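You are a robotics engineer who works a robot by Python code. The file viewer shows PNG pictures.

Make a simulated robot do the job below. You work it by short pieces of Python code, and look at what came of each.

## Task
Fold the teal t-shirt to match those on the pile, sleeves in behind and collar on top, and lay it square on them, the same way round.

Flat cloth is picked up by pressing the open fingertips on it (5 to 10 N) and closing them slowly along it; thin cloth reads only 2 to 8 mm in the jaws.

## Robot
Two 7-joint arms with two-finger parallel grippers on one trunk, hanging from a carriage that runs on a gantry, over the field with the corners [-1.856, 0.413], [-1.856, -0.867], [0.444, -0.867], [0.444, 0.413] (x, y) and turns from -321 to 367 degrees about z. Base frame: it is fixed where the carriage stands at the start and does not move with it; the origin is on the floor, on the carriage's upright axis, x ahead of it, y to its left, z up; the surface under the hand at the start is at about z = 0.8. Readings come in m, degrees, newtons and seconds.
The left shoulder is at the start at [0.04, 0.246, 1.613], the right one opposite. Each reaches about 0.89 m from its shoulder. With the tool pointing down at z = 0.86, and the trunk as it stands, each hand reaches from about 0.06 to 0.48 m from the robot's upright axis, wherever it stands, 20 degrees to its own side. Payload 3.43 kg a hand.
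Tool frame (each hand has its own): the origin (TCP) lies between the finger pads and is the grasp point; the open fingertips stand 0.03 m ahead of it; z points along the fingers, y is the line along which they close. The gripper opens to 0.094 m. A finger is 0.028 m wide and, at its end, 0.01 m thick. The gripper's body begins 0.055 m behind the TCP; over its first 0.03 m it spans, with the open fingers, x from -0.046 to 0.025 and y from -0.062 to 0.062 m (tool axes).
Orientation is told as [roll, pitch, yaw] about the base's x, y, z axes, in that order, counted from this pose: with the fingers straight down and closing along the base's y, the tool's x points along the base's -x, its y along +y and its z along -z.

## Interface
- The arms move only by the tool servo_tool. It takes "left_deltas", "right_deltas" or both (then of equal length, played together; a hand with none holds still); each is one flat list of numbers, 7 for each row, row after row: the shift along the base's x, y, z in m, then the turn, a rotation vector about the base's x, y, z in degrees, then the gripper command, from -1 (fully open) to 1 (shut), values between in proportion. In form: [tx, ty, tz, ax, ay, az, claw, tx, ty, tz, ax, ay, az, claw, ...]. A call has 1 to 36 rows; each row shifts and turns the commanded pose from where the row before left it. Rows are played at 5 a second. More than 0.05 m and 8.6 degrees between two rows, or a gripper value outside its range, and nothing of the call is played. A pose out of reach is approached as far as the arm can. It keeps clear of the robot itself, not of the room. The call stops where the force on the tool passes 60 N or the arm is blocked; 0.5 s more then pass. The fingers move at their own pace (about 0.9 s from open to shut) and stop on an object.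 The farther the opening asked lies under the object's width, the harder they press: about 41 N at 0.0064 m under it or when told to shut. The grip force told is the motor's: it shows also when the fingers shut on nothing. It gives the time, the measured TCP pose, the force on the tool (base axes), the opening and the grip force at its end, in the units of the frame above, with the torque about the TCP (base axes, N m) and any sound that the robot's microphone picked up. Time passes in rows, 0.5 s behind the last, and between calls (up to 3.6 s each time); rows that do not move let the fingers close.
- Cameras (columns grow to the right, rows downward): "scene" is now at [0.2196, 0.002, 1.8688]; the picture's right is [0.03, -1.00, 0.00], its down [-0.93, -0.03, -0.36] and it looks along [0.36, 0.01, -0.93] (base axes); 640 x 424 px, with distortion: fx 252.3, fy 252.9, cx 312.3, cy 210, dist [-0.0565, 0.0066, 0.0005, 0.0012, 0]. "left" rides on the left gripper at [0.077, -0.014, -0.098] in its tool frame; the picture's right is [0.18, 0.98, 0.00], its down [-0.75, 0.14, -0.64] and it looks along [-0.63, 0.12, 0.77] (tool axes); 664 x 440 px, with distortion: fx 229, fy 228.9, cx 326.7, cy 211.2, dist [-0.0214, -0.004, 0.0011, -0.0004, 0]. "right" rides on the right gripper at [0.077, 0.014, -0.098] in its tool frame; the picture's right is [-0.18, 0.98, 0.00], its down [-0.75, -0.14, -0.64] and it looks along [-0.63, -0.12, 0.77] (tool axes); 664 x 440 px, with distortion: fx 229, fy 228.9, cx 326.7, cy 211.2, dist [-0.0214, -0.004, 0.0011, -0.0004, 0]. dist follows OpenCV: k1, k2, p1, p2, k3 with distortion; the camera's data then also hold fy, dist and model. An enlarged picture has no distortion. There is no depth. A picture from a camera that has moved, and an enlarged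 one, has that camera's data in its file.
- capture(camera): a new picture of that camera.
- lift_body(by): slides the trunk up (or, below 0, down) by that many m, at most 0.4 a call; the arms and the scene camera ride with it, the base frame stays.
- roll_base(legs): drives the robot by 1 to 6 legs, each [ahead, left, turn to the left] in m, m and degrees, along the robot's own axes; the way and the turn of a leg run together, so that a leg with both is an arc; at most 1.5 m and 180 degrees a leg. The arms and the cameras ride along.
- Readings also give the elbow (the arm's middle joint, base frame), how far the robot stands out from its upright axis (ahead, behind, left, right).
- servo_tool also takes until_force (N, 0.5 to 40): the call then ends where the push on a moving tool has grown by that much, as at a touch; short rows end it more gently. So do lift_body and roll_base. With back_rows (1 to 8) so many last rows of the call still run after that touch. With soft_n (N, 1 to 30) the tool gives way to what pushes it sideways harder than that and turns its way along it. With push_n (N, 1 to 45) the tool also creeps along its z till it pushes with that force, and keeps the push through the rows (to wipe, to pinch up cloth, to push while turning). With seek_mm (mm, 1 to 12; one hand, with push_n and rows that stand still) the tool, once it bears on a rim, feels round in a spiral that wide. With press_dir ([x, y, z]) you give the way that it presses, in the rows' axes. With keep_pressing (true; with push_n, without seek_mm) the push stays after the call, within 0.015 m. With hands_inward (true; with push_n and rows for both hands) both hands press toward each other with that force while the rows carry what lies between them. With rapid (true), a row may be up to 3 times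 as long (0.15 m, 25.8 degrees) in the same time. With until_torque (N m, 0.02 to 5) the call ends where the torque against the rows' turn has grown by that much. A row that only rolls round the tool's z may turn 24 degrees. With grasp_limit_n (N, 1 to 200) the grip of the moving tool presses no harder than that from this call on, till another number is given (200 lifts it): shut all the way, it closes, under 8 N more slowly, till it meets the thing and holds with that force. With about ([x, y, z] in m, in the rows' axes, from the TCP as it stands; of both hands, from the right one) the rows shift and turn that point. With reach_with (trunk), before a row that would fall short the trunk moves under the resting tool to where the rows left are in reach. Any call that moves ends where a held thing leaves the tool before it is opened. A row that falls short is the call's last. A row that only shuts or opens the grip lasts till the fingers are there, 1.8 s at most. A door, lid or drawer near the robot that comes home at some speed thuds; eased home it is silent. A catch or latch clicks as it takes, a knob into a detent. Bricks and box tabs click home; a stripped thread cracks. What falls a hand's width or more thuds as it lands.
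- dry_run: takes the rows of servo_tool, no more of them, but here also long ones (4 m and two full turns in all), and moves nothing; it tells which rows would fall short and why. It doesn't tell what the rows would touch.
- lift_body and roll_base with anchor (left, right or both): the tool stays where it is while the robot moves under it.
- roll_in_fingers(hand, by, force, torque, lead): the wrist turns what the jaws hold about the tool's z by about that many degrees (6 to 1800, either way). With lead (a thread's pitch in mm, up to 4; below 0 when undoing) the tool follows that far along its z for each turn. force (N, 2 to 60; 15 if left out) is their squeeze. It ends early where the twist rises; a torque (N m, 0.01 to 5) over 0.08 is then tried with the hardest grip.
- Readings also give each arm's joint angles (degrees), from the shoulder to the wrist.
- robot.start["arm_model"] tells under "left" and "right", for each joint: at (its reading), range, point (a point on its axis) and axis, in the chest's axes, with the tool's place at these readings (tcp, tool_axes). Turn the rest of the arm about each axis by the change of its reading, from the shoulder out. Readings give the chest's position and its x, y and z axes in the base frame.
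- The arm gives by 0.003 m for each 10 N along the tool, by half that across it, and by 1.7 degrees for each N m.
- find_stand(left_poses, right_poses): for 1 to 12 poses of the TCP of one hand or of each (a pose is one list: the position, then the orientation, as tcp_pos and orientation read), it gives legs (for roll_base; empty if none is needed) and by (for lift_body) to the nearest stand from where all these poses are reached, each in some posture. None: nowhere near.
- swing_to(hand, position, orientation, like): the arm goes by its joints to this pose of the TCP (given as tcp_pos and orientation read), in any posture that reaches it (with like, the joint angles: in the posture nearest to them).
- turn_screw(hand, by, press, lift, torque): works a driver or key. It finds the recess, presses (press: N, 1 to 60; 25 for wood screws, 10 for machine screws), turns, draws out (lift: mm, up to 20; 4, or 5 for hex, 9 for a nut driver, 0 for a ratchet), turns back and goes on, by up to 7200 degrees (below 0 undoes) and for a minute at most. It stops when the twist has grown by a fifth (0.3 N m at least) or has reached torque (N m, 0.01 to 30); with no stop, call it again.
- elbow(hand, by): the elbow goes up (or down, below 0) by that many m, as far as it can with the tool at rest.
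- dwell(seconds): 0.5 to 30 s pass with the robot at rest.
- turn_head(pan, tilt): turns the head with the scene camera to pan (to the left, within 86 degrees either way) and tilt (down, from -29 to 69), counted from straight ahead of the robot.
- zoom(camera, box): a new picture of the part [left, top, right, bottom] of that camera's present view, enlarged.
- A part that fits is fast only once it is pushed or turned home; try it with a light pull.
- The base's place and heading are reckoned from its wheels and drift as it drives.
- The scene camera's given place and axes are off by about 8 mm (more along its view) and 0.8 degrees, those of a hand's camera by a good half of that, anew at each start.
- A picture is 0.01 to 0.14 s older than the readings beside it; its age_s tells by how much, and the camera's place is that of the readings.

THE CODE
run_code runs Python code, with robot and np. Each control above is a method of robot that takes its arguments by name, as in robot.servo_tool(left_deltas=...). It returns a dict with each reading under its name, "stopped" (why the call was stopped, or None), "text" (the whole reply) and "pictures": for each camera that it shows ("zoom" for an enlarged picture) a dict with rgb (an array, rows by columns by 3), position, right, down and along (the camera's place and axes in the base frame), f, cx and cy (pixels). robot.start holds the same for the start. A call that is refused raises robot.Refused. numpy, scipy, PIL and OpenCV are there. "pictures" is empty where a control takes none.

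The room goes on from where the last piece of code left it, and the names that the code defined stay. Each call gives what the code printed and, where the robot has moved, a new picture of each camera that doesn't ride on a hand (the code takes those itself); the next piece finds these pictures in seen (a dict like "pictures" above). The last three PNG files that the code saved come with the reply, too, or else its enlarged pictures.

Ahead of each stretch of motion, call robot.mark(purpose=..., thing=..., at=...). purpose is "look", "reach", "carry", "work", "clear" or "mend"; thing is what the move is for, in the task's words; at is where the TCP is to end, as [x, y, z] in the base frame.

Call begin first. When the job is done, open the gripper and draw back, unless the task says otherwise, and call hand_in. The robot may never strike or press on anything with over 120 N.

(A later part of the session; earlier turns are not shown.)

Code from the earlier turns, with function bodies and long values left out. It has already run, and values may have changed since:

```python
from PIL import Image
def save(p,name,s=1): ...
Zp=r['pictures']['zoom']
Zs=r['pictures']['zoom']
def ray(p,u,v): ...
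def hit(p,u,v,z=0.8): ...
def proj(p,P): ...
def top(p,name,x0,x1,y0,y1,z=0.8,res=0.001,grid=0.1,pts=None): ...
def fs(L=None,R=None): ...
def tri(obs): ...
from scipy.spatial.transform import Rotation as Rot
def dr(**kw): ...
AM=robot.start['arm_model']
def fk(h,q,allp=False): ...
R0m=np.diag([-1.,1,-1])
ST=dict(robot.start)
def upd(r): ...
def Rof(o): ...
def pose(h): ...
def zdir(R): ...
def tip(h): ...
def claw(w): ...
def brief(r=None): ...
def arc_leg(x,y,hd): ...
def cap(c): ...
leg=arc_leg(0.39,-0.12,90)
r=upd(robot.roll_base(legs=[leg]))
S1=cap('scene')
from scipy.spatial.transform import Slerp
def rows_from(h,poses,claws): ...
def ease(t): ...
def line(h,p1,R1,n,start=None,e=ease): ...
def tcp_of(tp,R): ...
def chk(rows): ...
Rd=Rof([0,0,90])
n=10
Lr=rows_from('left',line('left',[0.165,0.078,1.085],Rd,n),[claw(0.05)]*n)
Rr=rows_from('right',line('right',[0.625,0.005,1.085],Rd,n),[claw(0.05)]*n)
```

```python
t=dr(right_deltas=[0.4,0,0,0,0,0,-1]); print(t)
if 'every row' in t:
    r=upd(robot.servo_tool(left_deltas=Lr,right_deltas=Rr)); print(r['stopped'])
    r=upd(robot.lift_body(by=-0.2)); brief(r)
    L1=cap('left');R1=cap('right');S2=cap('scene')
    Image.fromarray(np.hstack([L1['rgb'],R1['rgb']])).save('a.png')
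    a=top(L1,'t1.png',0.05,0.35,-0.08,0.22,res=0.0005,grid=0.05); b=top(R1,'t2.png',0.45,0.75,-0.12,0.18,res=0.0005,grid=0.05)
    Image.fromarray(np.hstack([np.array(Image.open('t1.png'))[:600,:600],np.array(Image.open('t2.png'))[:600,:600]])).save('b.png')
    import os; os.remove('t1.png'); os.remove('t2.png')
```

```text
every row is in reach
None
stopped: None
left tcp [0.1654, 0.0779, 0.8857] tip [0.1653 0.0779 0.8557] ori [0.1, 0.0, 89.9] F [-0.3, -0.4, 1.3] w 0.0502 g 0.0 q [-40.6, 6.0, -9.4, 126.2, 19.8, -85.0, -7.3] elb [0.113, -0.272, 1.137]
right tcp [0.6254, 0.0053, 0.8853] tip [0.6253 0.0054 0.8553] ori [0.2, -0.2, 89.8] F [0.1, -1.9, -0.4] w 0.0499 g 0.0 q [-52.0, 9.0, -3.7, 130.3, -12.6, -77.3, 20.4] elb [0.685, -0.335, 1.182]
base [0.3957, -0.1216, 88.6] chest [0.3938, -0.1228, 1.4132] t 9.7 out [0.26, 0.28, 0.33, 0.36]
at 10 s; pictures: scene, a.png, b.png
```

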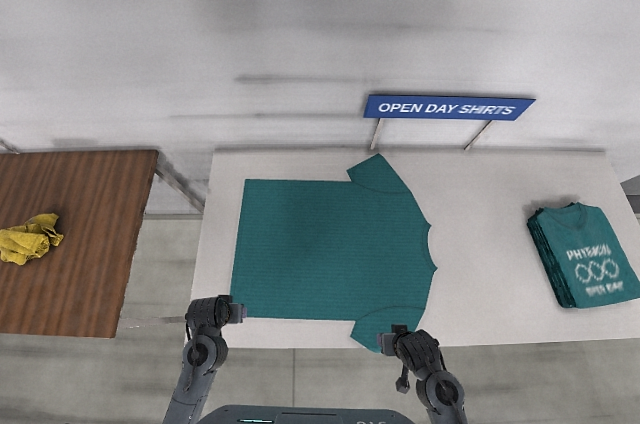

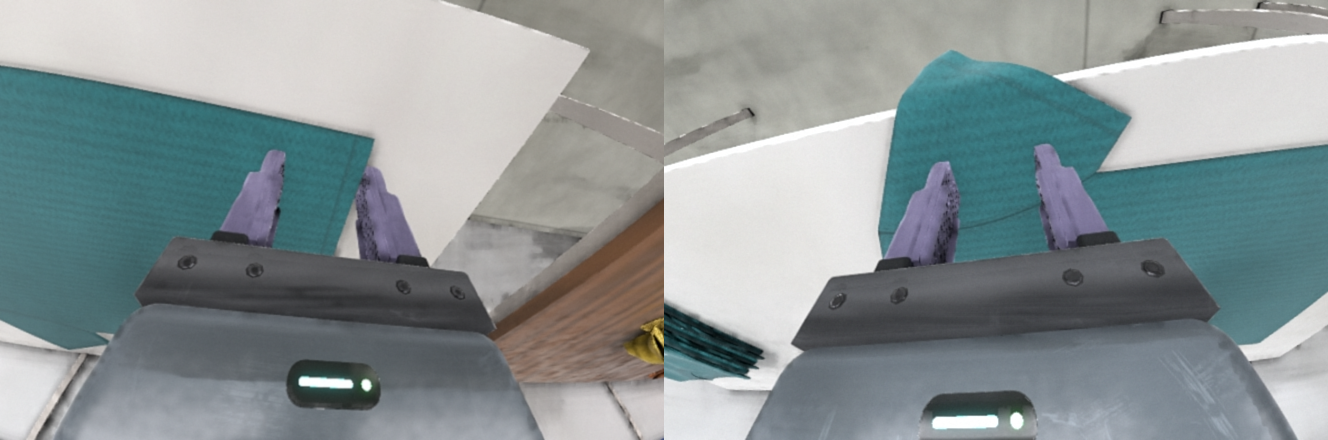

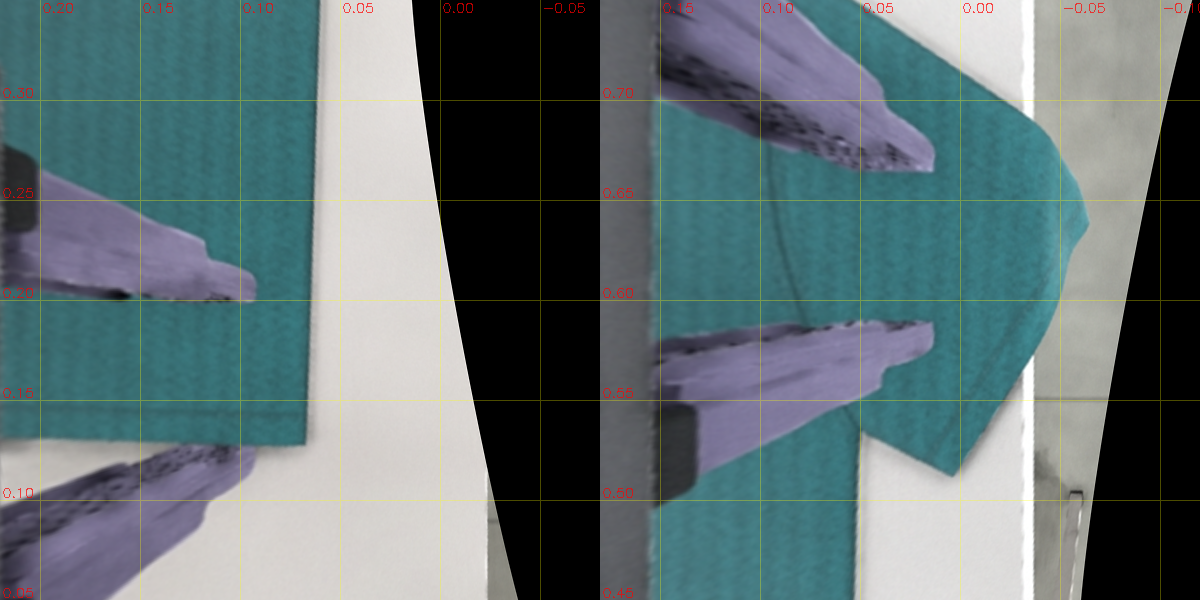

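```python
Zp2=robot.zoom(camera='scene',box=[510,190,640,320])['pictures']['zoom']; save(Zp2,'a.png',2)
top(S2,'b.png',0.0,0.95,-0.1,0.78,res=0.001,grid=0.05)
top(Zp2,'c.png',1.1,1.6,0.0,0.55,z=0.858,res=0.0006,grid=0.05)
```

```text
at 10 s; pictures: a.png, b.png, c.png
```

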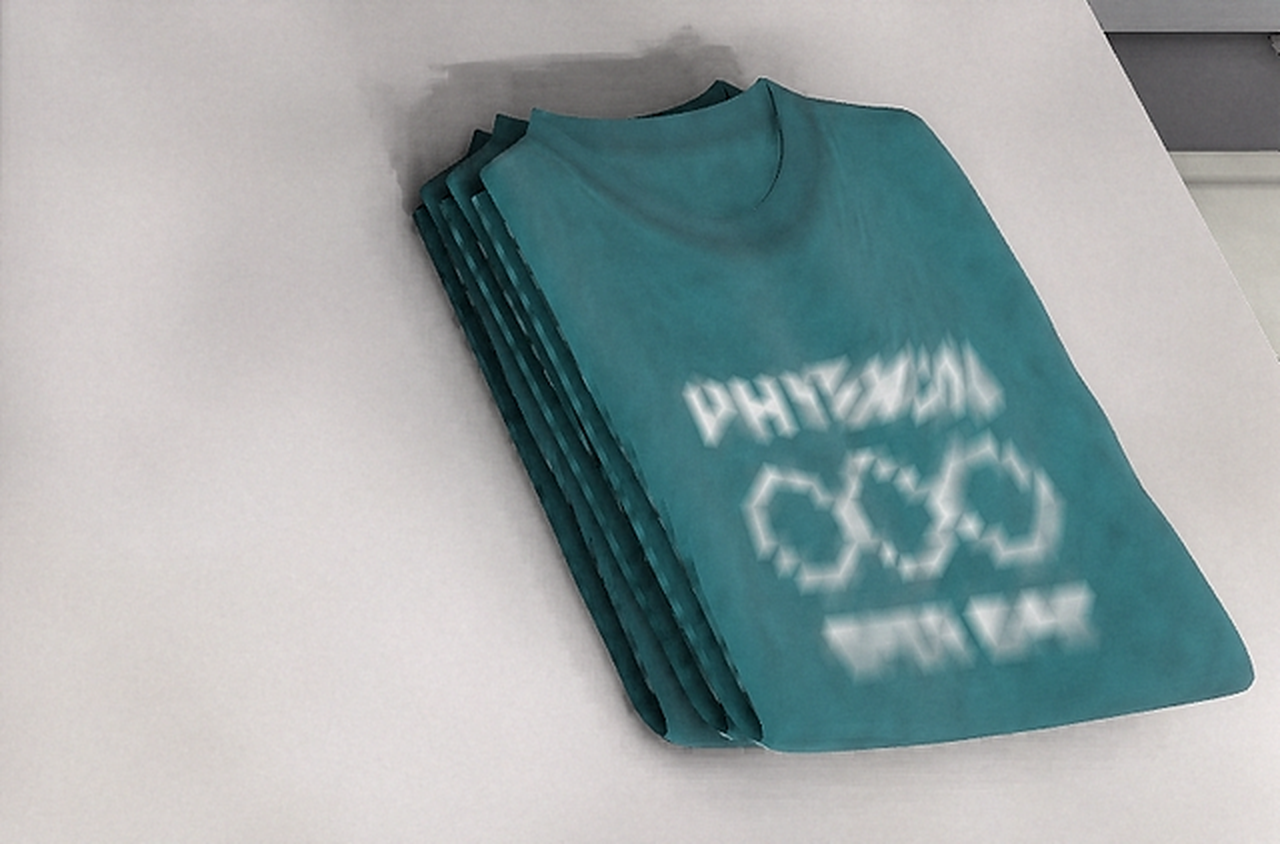

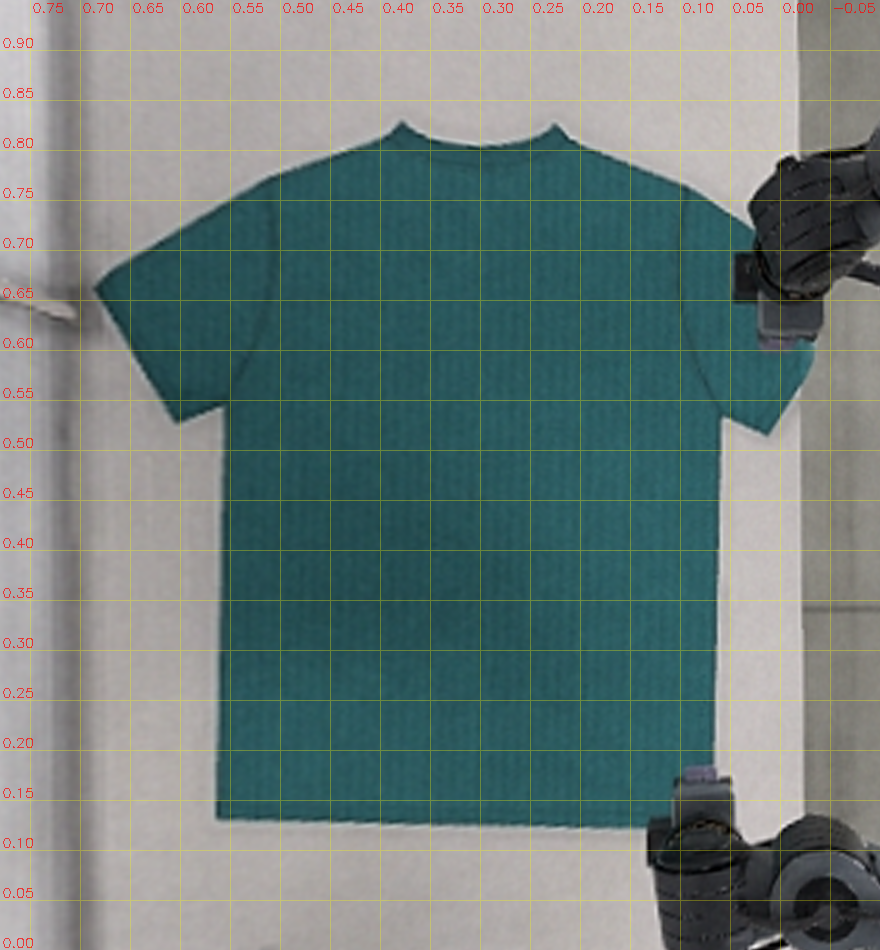

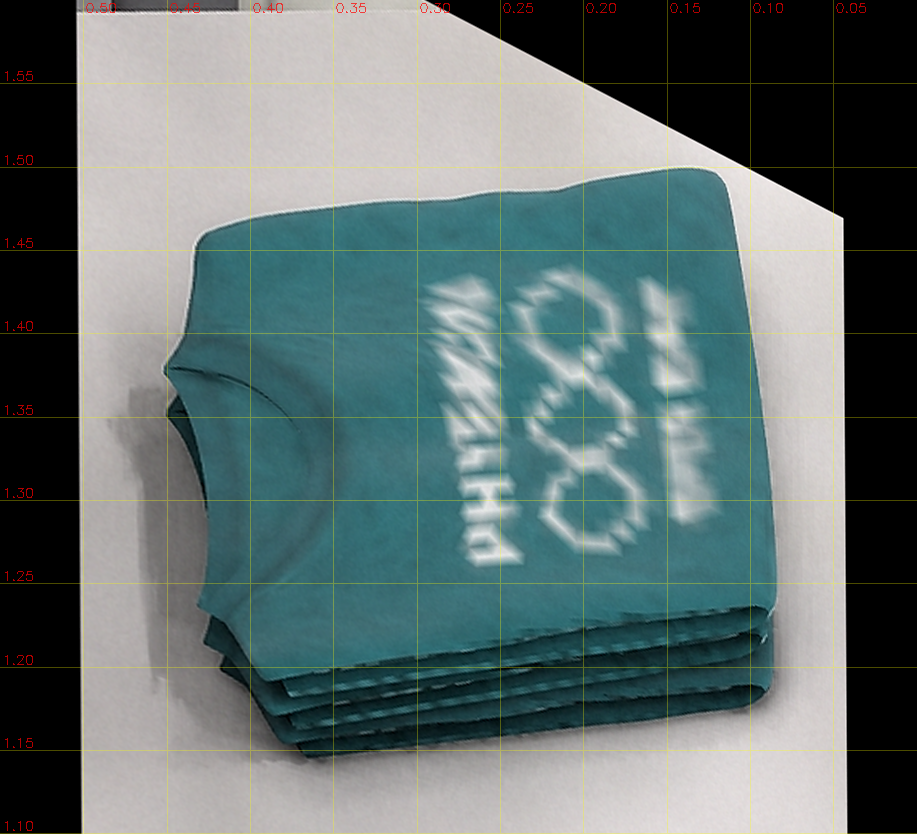

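```python
robot.mark(purpose='reach',thing='teal t-shirt: near hem corner and sleeve',at=[0.625,-0.008,0.83])
n=4
Lr=rows_from('left',line('left',tcp_of([0.167,0.078,0.811],Rd),Rd,n),[claw(0.05)]*n)
Rr=rows_from('right',line('right',tcp_of([0.622,-0.008,0.811],Rd),Rd,n),[claw(0.05)]*n)
r=upd(robot.servo_tool(left_deltas=Lr,right_deltas=Rr)); brief(r)
def pinch_rows(w0,nwait=6,nclose=9,shift=(0,0,0)):
    rows=[]
    for i in range(nwait): rows+=[0,0,0,0,0,0,claw(w0)]
    for i in range(nclose): rows+=[shift[0]/nclose,shift[1]/nclose,shift[2]/nclose,0,0,0,claw(w0*(1-(i+1)/nclose))]
    rows+=[0,0,0,0,0,0,1]*2
    return rows
if r['stopped'] is None:
    robot.mark(purpose='work',thing='teal t-shirt: pinch near hem corner and sleeve',at=[0.622,-0.008,0.83])
    r=upd(robot.servo_tool(left_deltas=pinch_rows(0.05,shift=(0.01,0,0)),right_deltas=pinch_rows(0.05),push_n=7)); print(r['text'])
def hands(name='a.png'):
    global Lc,Rc
    Lc=cap('left');Rc=cap('right'); Image.fromarray(np.hstack([Lc['rgb'],Rc['rgb']])).save(name)
hands()
Z=robot.zoom(camera='scene',box=[170,140,470,370])['pictures']['zoom']; save(Z,'b.png',2)
```

```text
stopped: None
left tcp [0.1673, 0.078, 0.8399] tip [0.1672 0.078  0.8099] ori [0.1, 0.0, 90.0] F [-0.9, -0.9, 1.1] w 0.0502 g 0.0 q [-39.2, 1.0, -6.7, 118.0, 17.8, -78.4, -10.1] elb [0.141, -0.266, 1.13]
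right tcp [0.6214, -0.0079, 0.8407] tip [ 0.6215 -0.0079  0.8107] ori [-0.1, 0.0, 90.2] F [-0.9, -0.1, 0.6] w 0.0499 g 0.1 q [-50.4, 14.3, -10.1, 122.7, -3.1, -70.9, 18.7] elb [0.713, -0.326, 1.179]
base [0.3957, -0.1216, 88.6] chest [0.3935, -0.1229, 1.4126] t 11.0 out [0.26, 0.27, 0.31, 0.39]
clock: 14.8
left_tcp_pos: [0.1774, 0.0788, 0.8324]
left_orientation: [-0.2, -0.4, 90.0]
left_ft_force: [-0.2, -0.6, 6.2]
left_mean force: [-0.54, -0.18, 6.25]
left_torque: [0.07, -0.03, -0.13]
left_width: 0.0038
left_finger_force: 40.6
left_joint angles: [-38.7, 1.3, -8.4, 116.5, 18.4, -76.8, -9.2]
left_elbow: [0.141, -0.264, 1.129]
right_tcp_pos: [0.6211, -0.0068, 0.8324]
right_orientation: [0.1, 0.0, 90.2]
right_ft_force: [-1.9, 1.6, 4.8]
right_mean force: [-1.41, 1.23, 6.5]
right_torque: [-0.13, -0.01, 0.13]
right_width: 0.0043
right_finger_force: 12.5
right_joint angles: [-49.7, 13.8, -9.9, 121.1, -3.6, -69.9, 18.6]
right_elbow: [0.71, -0.323, 1.176]
left joints allow a turn about the tool's z of: [300.0, -60.0]
right joints allow a turn about the tool's z of: [70.0, -320.0]
trunk travel left (down, up): [-0.566, 0.215]
robot x, y, heading: [0.3957, -0.1216, 88.6]
stands out: [0.26, 0.27, 0.31, 0.39]
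chest position: [0.3936, -0.1227, 1.4127]
chest axes: [[0.026, 0.9997, 0.0002], [-0.9997, 0.026, 0.0001], [0.0001, -0.0002, 1.0]]
head pan, tilt: [1.8, 68.8]
at 15 s; pictures: scene, a.png, b.png
```

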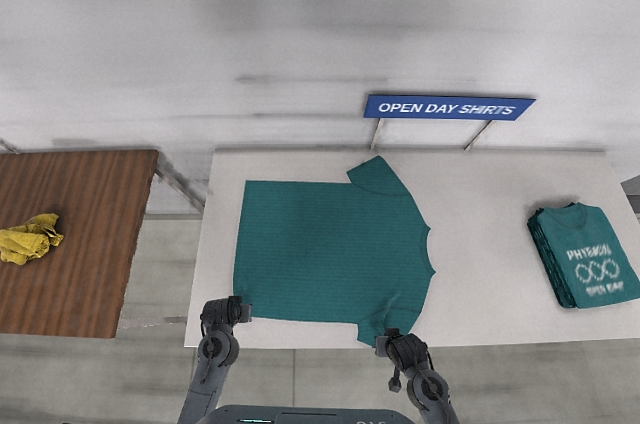

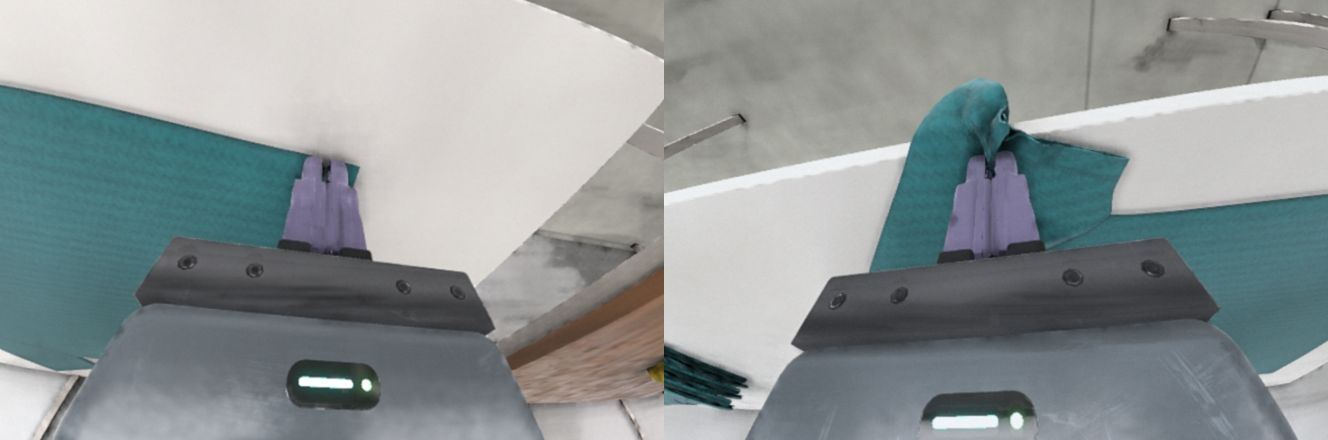

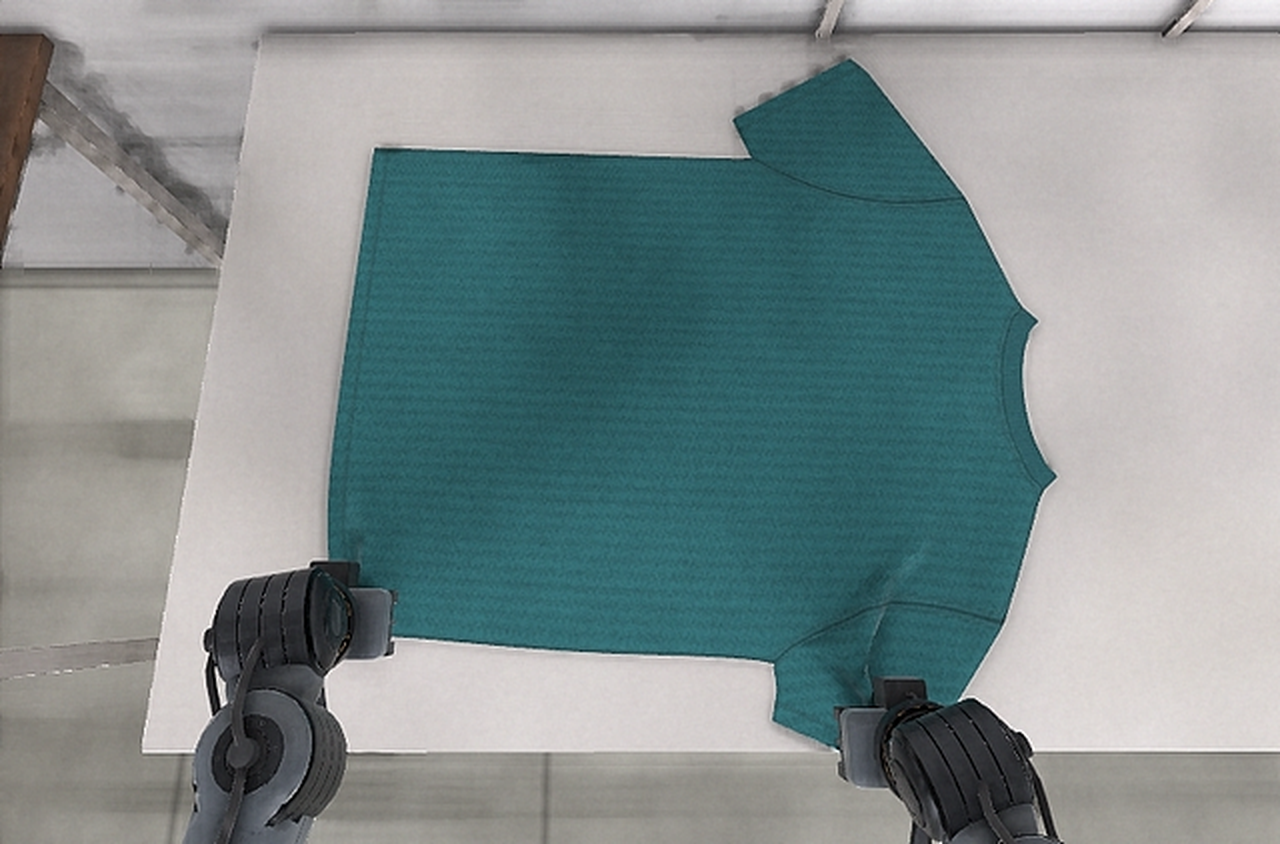

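```python
def Z2(u,v,z=0.802,p=None,s=2): return hit(p or Z,u/s,v/s,z)[:2].round(3)
for n_,(u,v) in dict(farhem=(374,149),fararm=(750,158),neararm=(775,661),col1=(1038,321),col2=(1056,476),fsh=(963,197),nsh=(1004,621),ftip=(852,59),nside=(400,637)).items(): print(n_,Z2(u,v))
top(Z,'b.png',0.0,0.95,-0.1,0.78,res=0.001,grid=0.05)
```

```text
farhem [0.135 0.555]
fararm [0.544 0.546]
neararm [0.541 0.05 ]
col1 [0.825 0.364]
col2 [0.817 0.211]
fsh [0.768 0.501]
nsh [0.748 0.084]
ftip [0.666 0.673]
nside [0.209 0.067]
at 15 s; pictures: b.png
```

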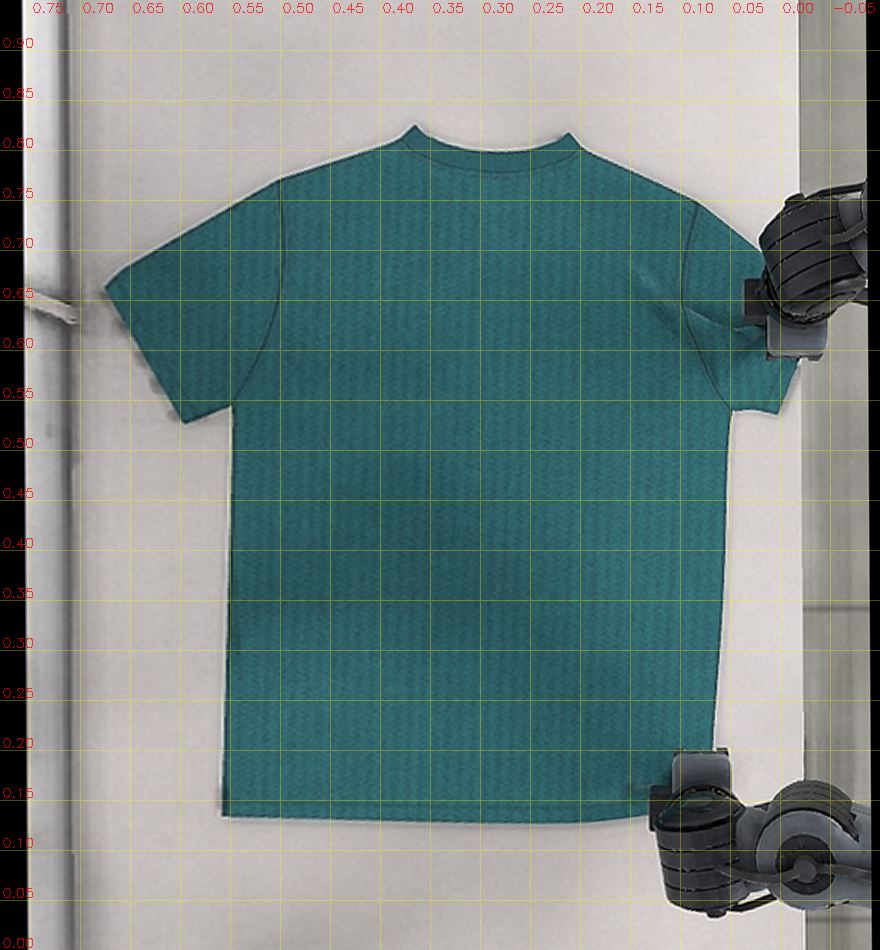

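```python
def Rx(a): return Rot.from_euler('x',a,degrees=True)
def Ry(a): return Rot.from_euler('y',a,degrees=True)
def Rz(a): return Rot.from_euler('z',a,degrees=True)
def arc(h,end,b,R1,n,t1=np.pi):
    p0=tip(h); _,R0_=pose(h); sl=Slerp([0,1],Rot.concatenate([R0_,R1])); end=np.array(end,float); out=[]
    for i in range(1,n+1):
        s=ease(i/n); t=s*np.pi; u=0.5-0.5*np.cos(t)
        u=0.8*u+0.2*s
        p=p0+(end-p0)*u+np.array([0,0,b*np.sin(t)])
        Q=sl(min(1,s)); out.append((tcp_of(p,Q),Q))
    return out
Rt=Rx(-25)*Rd
n=20
Lr=rows_from('left',arc('left',[0.180,0.238,0.822],0.055,Rt,n),[1]*n)
Rr=rows_from('right',arc('right',[0.628,0.295,0.832],0.112,Rt,n),[1]*n)
t=dr(left_deltas=Lr,right_deltas=Rr); print(chk(Lr),chk(Rr),t)
if 'every row' in t:
    robot.mark(purpose='work',thing='teal t-shirt: fold the near side and sleeve in',at=[0.628,0.31,0.85])
    r=upd(robot.servo_tool(left_deltas=Lr,right_deltas=Rr)); brief(r)
    hands()
    Z=robot.zoom(camera='scene',box=[170,140,470,370])['pictures']['zoom']; save(Z,'b.png',2)
    top(Z,'c.png',0.0,0.95,-0.1,0.78,res=0.001,grid=0.05,z=0.805)
```

```text
(20, np.float64(0.0158), np.float64(1.63)) (20, np.float64(0.0293), np.float64(1.6)) every row is in reach
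stopped: None
left tcp [0.18, 0.2495, 0.8475] tip [0.1799 0.2367 0.8204] ori [0.1, 25.3, 90.0] F [0.9, -0.1, 1.6] w 0.0034 g 41.1 q [61.3, 28.6, -104.4, 70.6, -73.5, 2.8, 134.0] elb [0.02, 0.197, 1.256]
right tcp [0.6286, 0.3063, 0.8568] tip [0.6288 0.2937 0.8296] ori [-0.3, 24.9, 90.0] F [-1.3, 0.4, -0.8] w 0.0043 g 12.6 q [69.3, 17.1, -118.8, 53.8, -70.0, 18.5, 127.7] elb [0.722, 0.214, 1.282]
base [0.3957, -0.1216, 88.6] chest [0.3938, -0.1229, 1.413] t 24.3 out [0.6, 0.09, 0.46, 0.4]
at 24 s; pictures: scene, a.png, b.png, c.png
```

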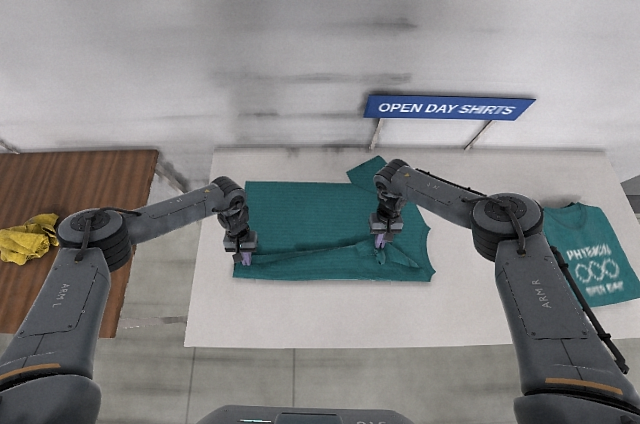

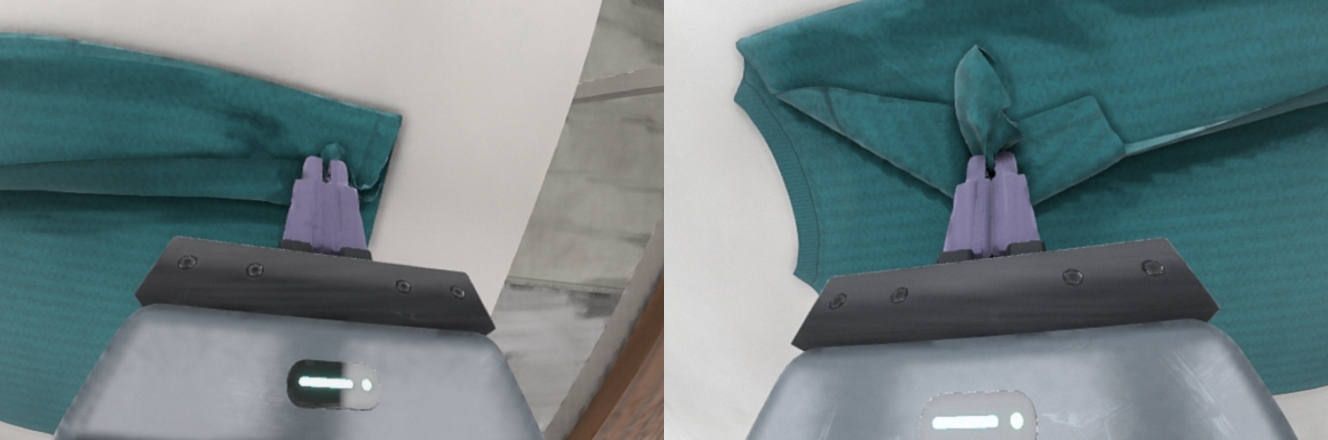

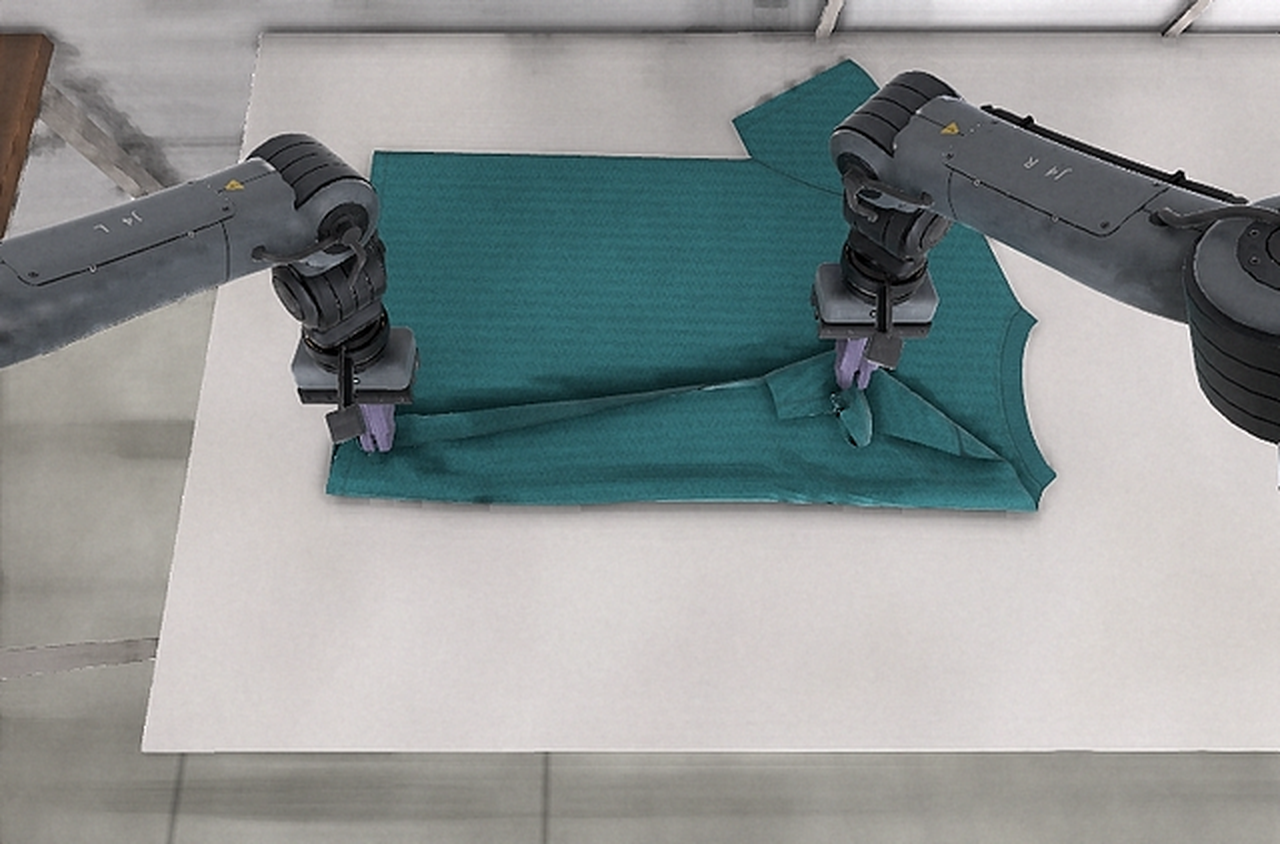

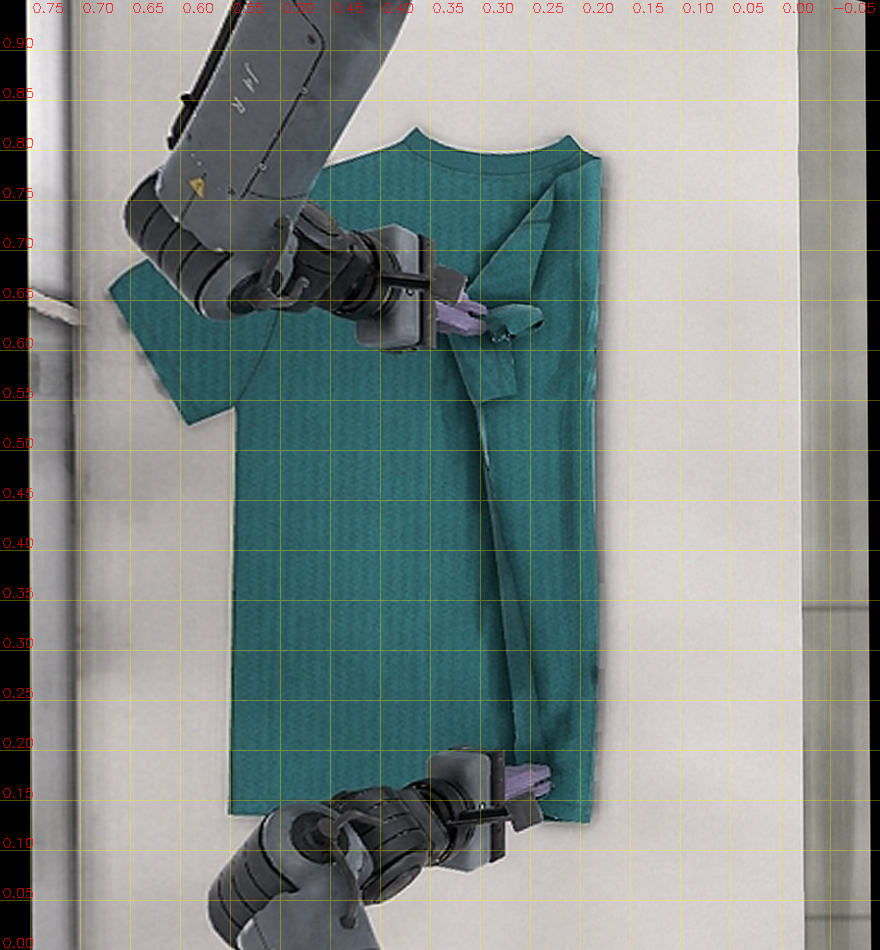

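```python
from scipy.optimize import least_squares
def ik(h,p,R,base,zc,q0,wreg=0.0005):
    x,y,hd=base; Rb=Rz(hd); pl=Rb.inv().apply(np.array(p)-[x,y,zc]); Rl=(Rb.inv()*R).as_matrix()@R0m
    rg=np.array(AM[h]['range']); lo=rg[:,0]+2; hi=rg[:,1]-2; mid=rg.mean(1); half=(rg[:,1]-rg[:,0])/2
    q0=np.clip(q0,lo+.01,hi-.01)
    def f(q):
        pp,RR=fk(h,q)
        return np.r_[pp-pl,0.2*Rot.from_matrix(RR@Rl.T).as_rotvec(),wreg*np.radians(q-q0),0.002*((q-mid)/half)**5]
    s=least_squares(f,q0,bounds=(lo,hi),max_nfev=80); e=s.fun
    P=fk(h,s.x,True)[2]; Pw=Rb.apply(P)+[x,y,zc]
    return s.x,np.linalg.norm(e[:3]),np.degrees(np.linalg.norm(e[3:6])/0.2),Pw
for h in('left','right'):
    p,R=pose(h); q,e,a,P=ik(h,p,R,ST['robot x, y, heading'],1.413,np.array(ST[h+'_joint angles'])); print(h,q.round(0),e,a)
for yc in [0.05,0.1,0.15,0.2]:
  for tilt in [55,70,80]:
    s=''
    for h,tp in(('left',[0.18,0.22,0.84]),('right',[0.628,0.28,0.85])):
        R=Rx(-tilt)*Rd
        q,e,a,P=ik(h,tcp_of(tp,R),R,[0.4,yc,88.6],1.413,np.array(ST[h+'_joint angles'])); s+=f' {h} {q.round(0)} {e:.3f} {a:.1f}'
    print(yc,tilt,s)
save(robot.zoom(camera='left',box=[280,80,440,220])['pictures']['zoom'],'a.png',1.5)
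save(robot.zoom(camera='right',box=[200,10,480,210])['pictures']['zoom'],'b.png',1.5)
```

```text
left [  66.   28. -114.   73.  -68.    8.  138.] 3.970673937861714e-06 0.002936622811229977
right [  70.   17. -120.   55.  -69.   19.  129.] 3.091168656201774e-06 0.0037980173872814945
0.05 55  left [  62.   26. -125.   80.  -71.   28.  142.] 0.000 0.0 right [  68.   16. -133.   67.  -73.   41.  134.] 0.000 0.0
0.05 70  left [  60.    9. -143.   58.  -74.   57.  128.] 0.000 0.0 right [  62.    5. -145.   49.  -82.   60.  119.] 0.010 5.2
0.05 80  left [  56.    6. -145.   50.  -82.   63.  119.] 0.012 6.2 right [  62.    5. -145.   50.  -82.   62.  119.] 0.025 13.0
0.1 55  left [  58.   31. -122.   88.  -70.   20.  146.] 0.000 0.0 right [  65.   23. -128.   79.  -71.   31.  141.] 0.000 0.0
0.1 70  left [  57.   17. -134.   69.  -73.   45.  135.] 0.000 0.0 right [  60.    5. -145.   52.  -82.   59.  120.] 0.000 0.2
0.1 80  left [  53.    6. -145.   52.  -82.   62.  120.] 0.003 1.6 right [  59.    6. -145.   53.  -82.   61.  120.] 0.015 8.1
0.15 55  left [  52.   35. -119.   95.  -69.   13.  149.] 0.000 0.0 right [  62.   28. -125.   87.  -71.   24.  145.] 0.000 0.0
0.15 70  left [  53.   23. -129.   77.  -72.   36.  140.] 0.000 0.0 right [  60.   14. -138.   68.  -74.   49.  133.] 0.000 0.0
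0.15 80  left [  52.   11. -141.   63.  -74.   55.  130.] 0.000 0.0 right [  56.    6. -145.   55.  -82.   61.  121.] 0.006 3.3
0.2 55  left [  46.   38. -116.  100.  -69.    6.  151.] 0.000 0.0 right [  57.   33. -122.   94.  -70.   16.  149.] 0.000 0.0
0.2 70  left [  48.   27. -125.   84.  -71.   28.  144.] 0.000 0.0 right [  57.   20. -132.   77.  -73.   39.  139.] 0.000 0.0
0.2 80  left [  48.   18. -134.   70.  -73.   45.  136.] 0.000 0.0 right [  54.    8. -145.   62.  -76.   58.  128.] 0.000 0.0
at 24 s; pictures: a.png, b.png
```

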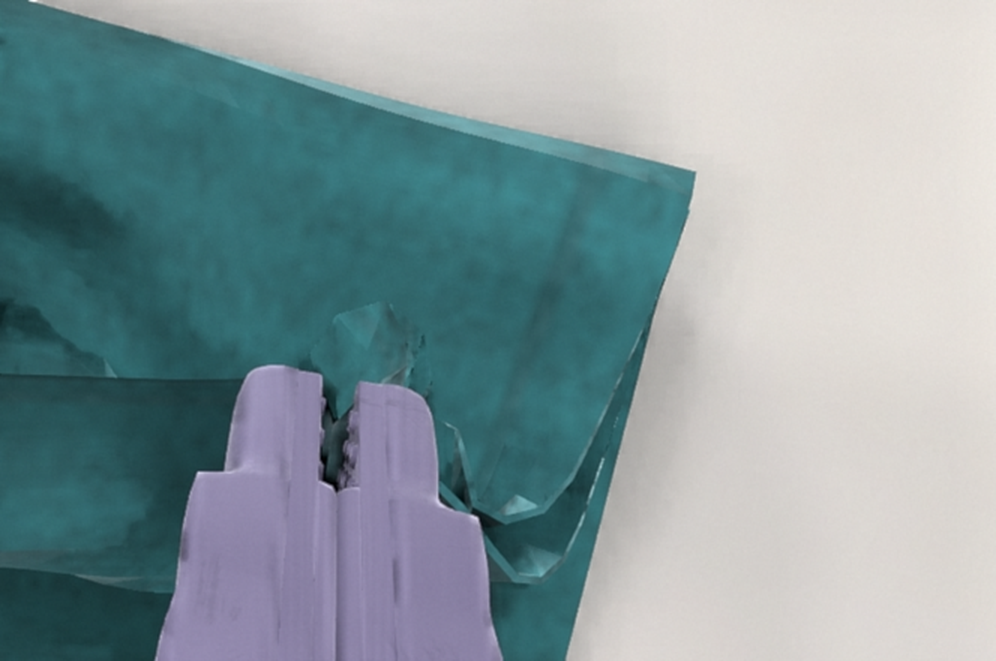

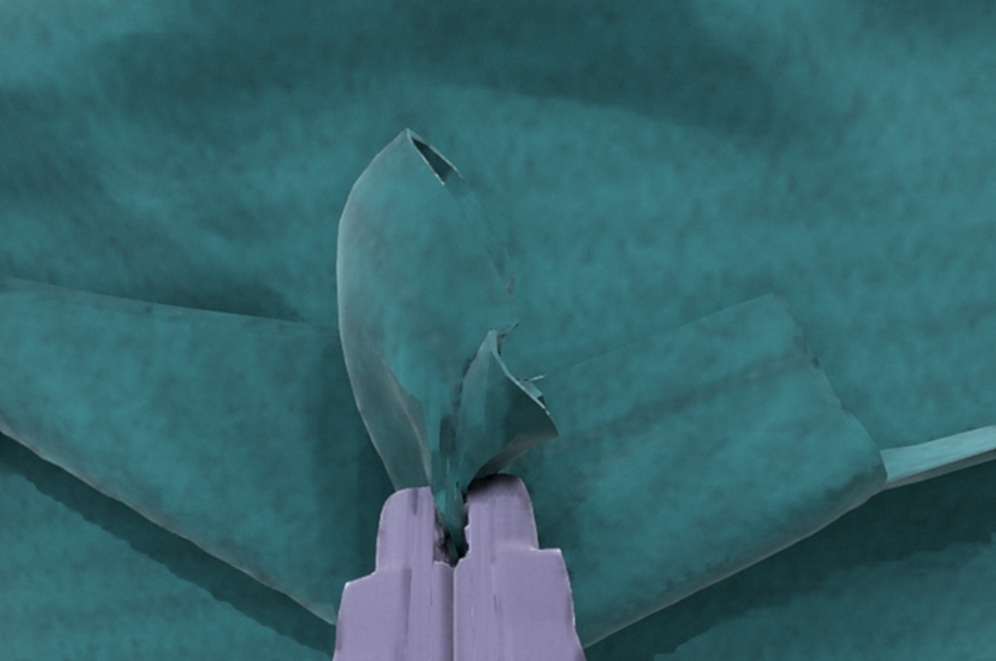

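```python
robot.mark(purpose='work',thing='teal t-shirt: fold the near side and sleeve in',at=[0.628,0.31,0.857])
r=upd(robot.roll_base(legs=[[0.25,0,0]],anchor='both')); print(r['text'])
def path(h,way,ns):
    out=[]; st=pose(h)
    for (tp,R),n in zip(way,ns):
        p0=st[0]+0.03*zdir(st[1]); sl=Slerp([0,1],Rot.concatenate([st[1],R]))
        for i in range(1,n+1):
            Q=sl(i/n); out.append((tcp_of(p0+(np.array(tp)-p0)*i/n,Q),Q))
        st=out[-1]
    return out
PL=path('left',[([0.18,0.205,0.845],Rx(-45)*Rd),([0.18,0.205,0.845],Rx(-70)*Rd)],[5,5])
PR=path('right',[([0.628,0.235,0.885],Rx(-45)*Rd),([0.628,0.245,0.88],Rx(-70)*Rd)],[5,5])
Lr=rows_from('left',PL,[1]*10);Rr=rows_from('right',PR,[1]*10)
print(chk(Lr),chk(Rr),dr(left_deltas=Lr,right_deltas=Rr))
```

```text
clock: 29.9
left_tcp_pos: [0.1794, 0.2472, 0.8471]
left_orientation: [0.1, 25.3, 90.0]
left_ft_force: [1.6, 0.5, 1.0]
left_torque: [-0.04, 0.31, -0.18]
left_width: 0.0034
left_finger_force: 40.5
left_joint angles: [46.5, 47.0, -109.2, 112.1, -63.0, -23.1, 152.8]
left_elbow: [-0.068, 0.353, 1.232]
right_tcp_pos: [0.6284, 0.3037, 0.8566]
right_orientation: [-0.3, 25.4, 90.0]
right_ft_force: [-1.6, -0.3, -0.2]
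right_torque: [-0.16, 0.01, 0.19]
right_width: 0.0043
right_finger_force: 12.4
right_joint angles: [60.4, 41.1, -117.8, 107.1, -62.2, -12.1, 152.7]
right_elbow: [0.855, 0.383, 1.265]
trunk travel left (down, up): [-0.566, 0.215]
robot x, y, heading: [0.401, 0.1237, 88.2]
stands out: [0.38, 0.09, 0.55, 0.53]
chest position: [0.4001, 0.1245, 1.4128]
chest axes: [[0.026, 0.9997, -0.0001], [-0.9997, 0.026, 0.0], [0.0, 0.0001, 1.0]]
head pan, tilt: [1.8, 68.8]
(10, np.float64(0.0057), np.float64(5.0)) (10, np.float64(0.0138), np.float64(5.0)) every row is in reach
at 30 s; pictures: scene
```

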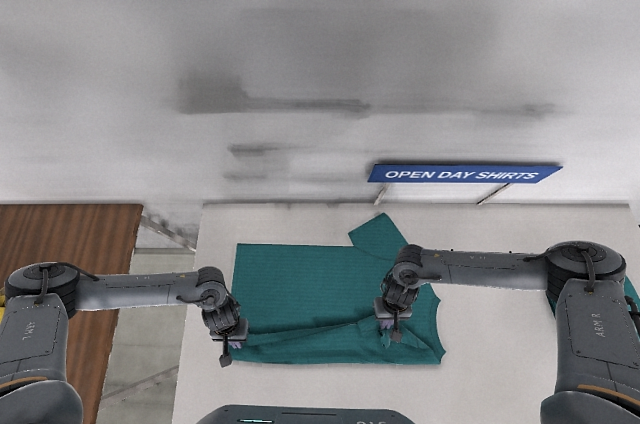

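```python
r=upd(robot.servo_tool(left_deltas=Lr,right_deltas=Rr)); brief(r)
def look(box=[170,190,490,424],z=0.805):
    global Z
    hands()
    Z=robot.zoom(camera='scene',box=box)['pictures']['zoom']; save(Z,'b.png',2)
    top(Z,'c.png',0.0,0.95,-0.05,0.75,res=0.001,grid=0.05,z=z)
look()
```

```text
stopped: None
left tcp [0.1799, 0.2334, 0.8557] tip [0.18   0.2053 0.8453] ori [-0.4, 69.7, 89.7] F [1.5, -0.3, 0.0] w 0.0034 g 41.0 q [52.8, 23.8, -125.6, 76.3, -75.5, 34.6, 138.2] elb [0.048, 0.418, 1.206]
right tcp [0.6277, 0.2732, 0.8906] tip [0.6275 0.245  0.8803] ori [0.5, 70.0, 90.2] F [0.4, -2.2, 1.0] w 0.0043 g 12.8 q [62.7, 19.5, -132.9, 77.5, -76.0, 43.4, 137.1] elb [0.746, 0.436, 1.245]
base [0.401, 0.1238, 88.2] chest [0.4001, 0.1246, 1.4139] t 32.4 out [0.43, 0.09, 0.44, 0.42]
at 32 s; pictures: scene, a.png, b.png, c.png
```

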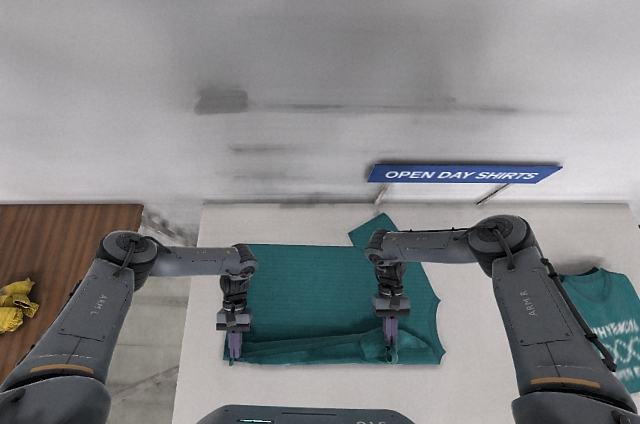

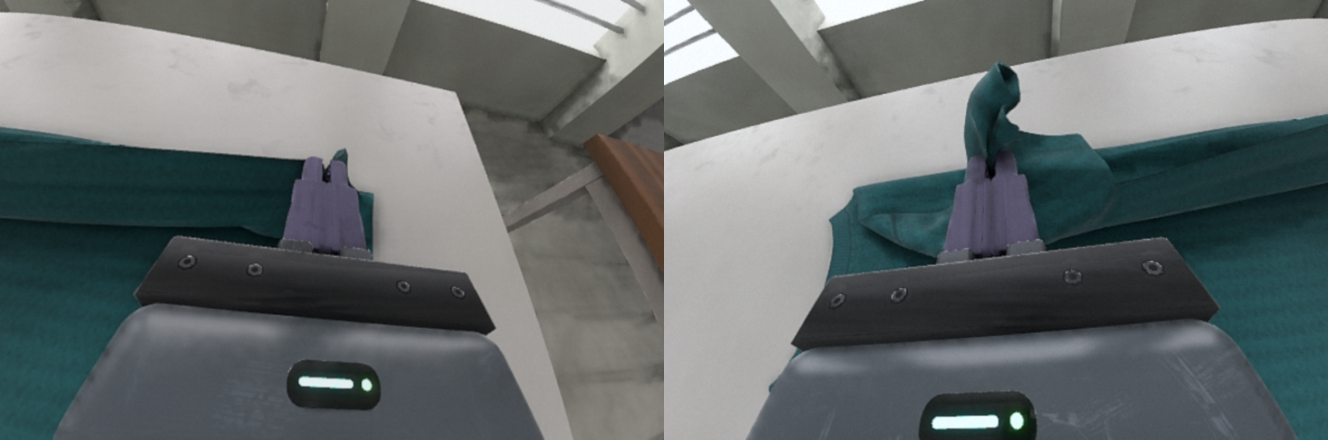

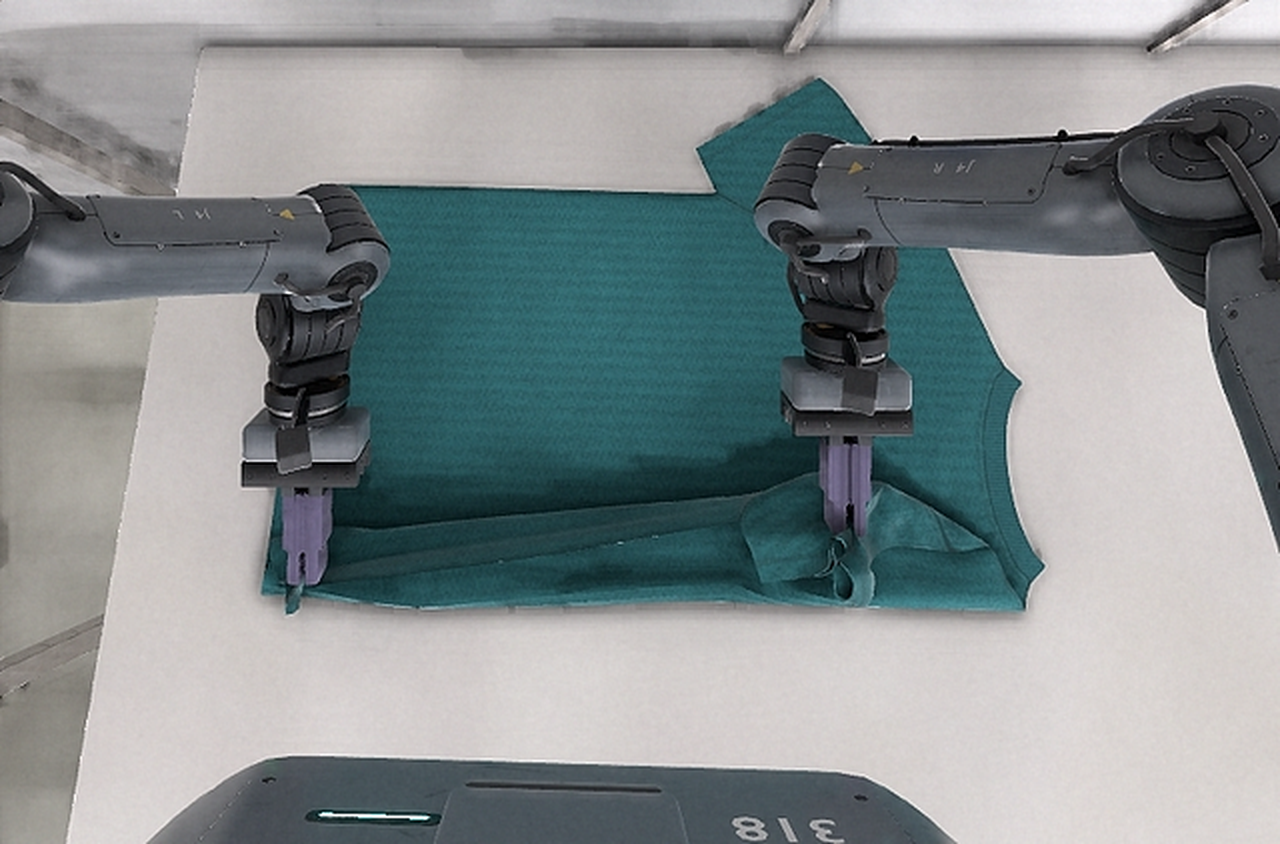

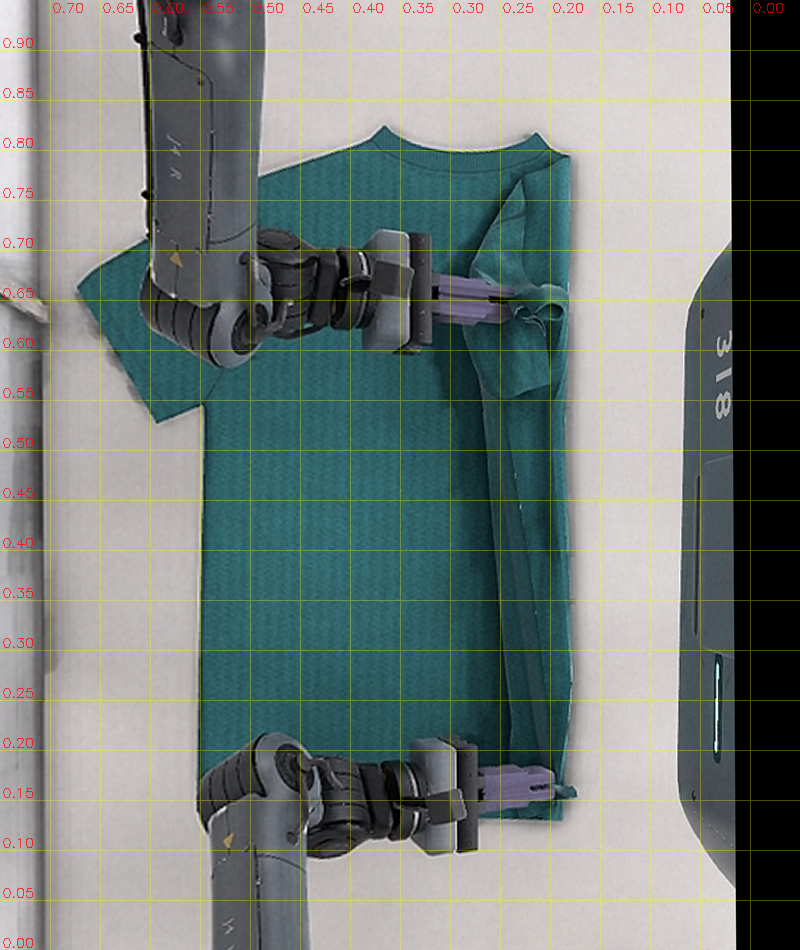

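```python
R70=Rx(-70)*Rd
PL=path('left',[([0.178,0.192,0.885],R70),([0.176,0.172,0.903],R70),([0.176,0.146,0.886],R70)],[3,2,4])
PR=path('right',[([0.632,0.205,0.958],R70),([0.635,0.165,0.98],R70),([0.638,0.122,0.953],R70)],[3,2,4])
Lr=rows_from('left',PL,[1]*9);Rr=rows_from('right',PR,[1]*9)
t=dr(left_deltas=Lr,right_deltas=Rr);print(chk(Lr),chk(Rr),t)
if 'every row' in t:
    robot.mark(purpose='mend',thing='teal t-shirt: let the near fold out by 2 cm',at=[0.638,0.15,0.963])
    r=upd(robot.servo_tool(left_deltas=Lr,right_deltas=Rr)); brief(r); look()
```

```text
(9, np.float64(0.0139), np.float64(0.11)) (9, np.float64(0.0292), np.float64(0.11)) every row is in reach
stopped: None
left tcp [0.1763, 0.1742, 0.8961] tip [0.1763 0.146  0.8859] ori [0.7, 70.2, 90.8] F [3.9, -1.1, 1.6] w 0.0034 g 40.5 q [52.7, 33.1, -123.5, 95.2, -72.1, 26.5, 149.1] elb [-0.002, 0.402, 1.219]
right tcp [0.6382, 0.1503, 0.9631] tip [0.6384 0.1221 0.9528] ori [-0.7, 70.0, 89.6] F [-2.3, -0.3, 1.5] w 0.0043 g 12.1 q [62.1, 37.9, -127.9, 112.0, -70.9, 25.5, 156.9] elb [0.842, 0.394, 1.264]
base [0.401, 0.1238, 88.2] chest [0.4001, 0.1247, 1.4129] t 34.7 out [0.36, 0.09, 0.49, 0.52]
at 35 s; pictures: scene, a.png, b.png, c.png
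```

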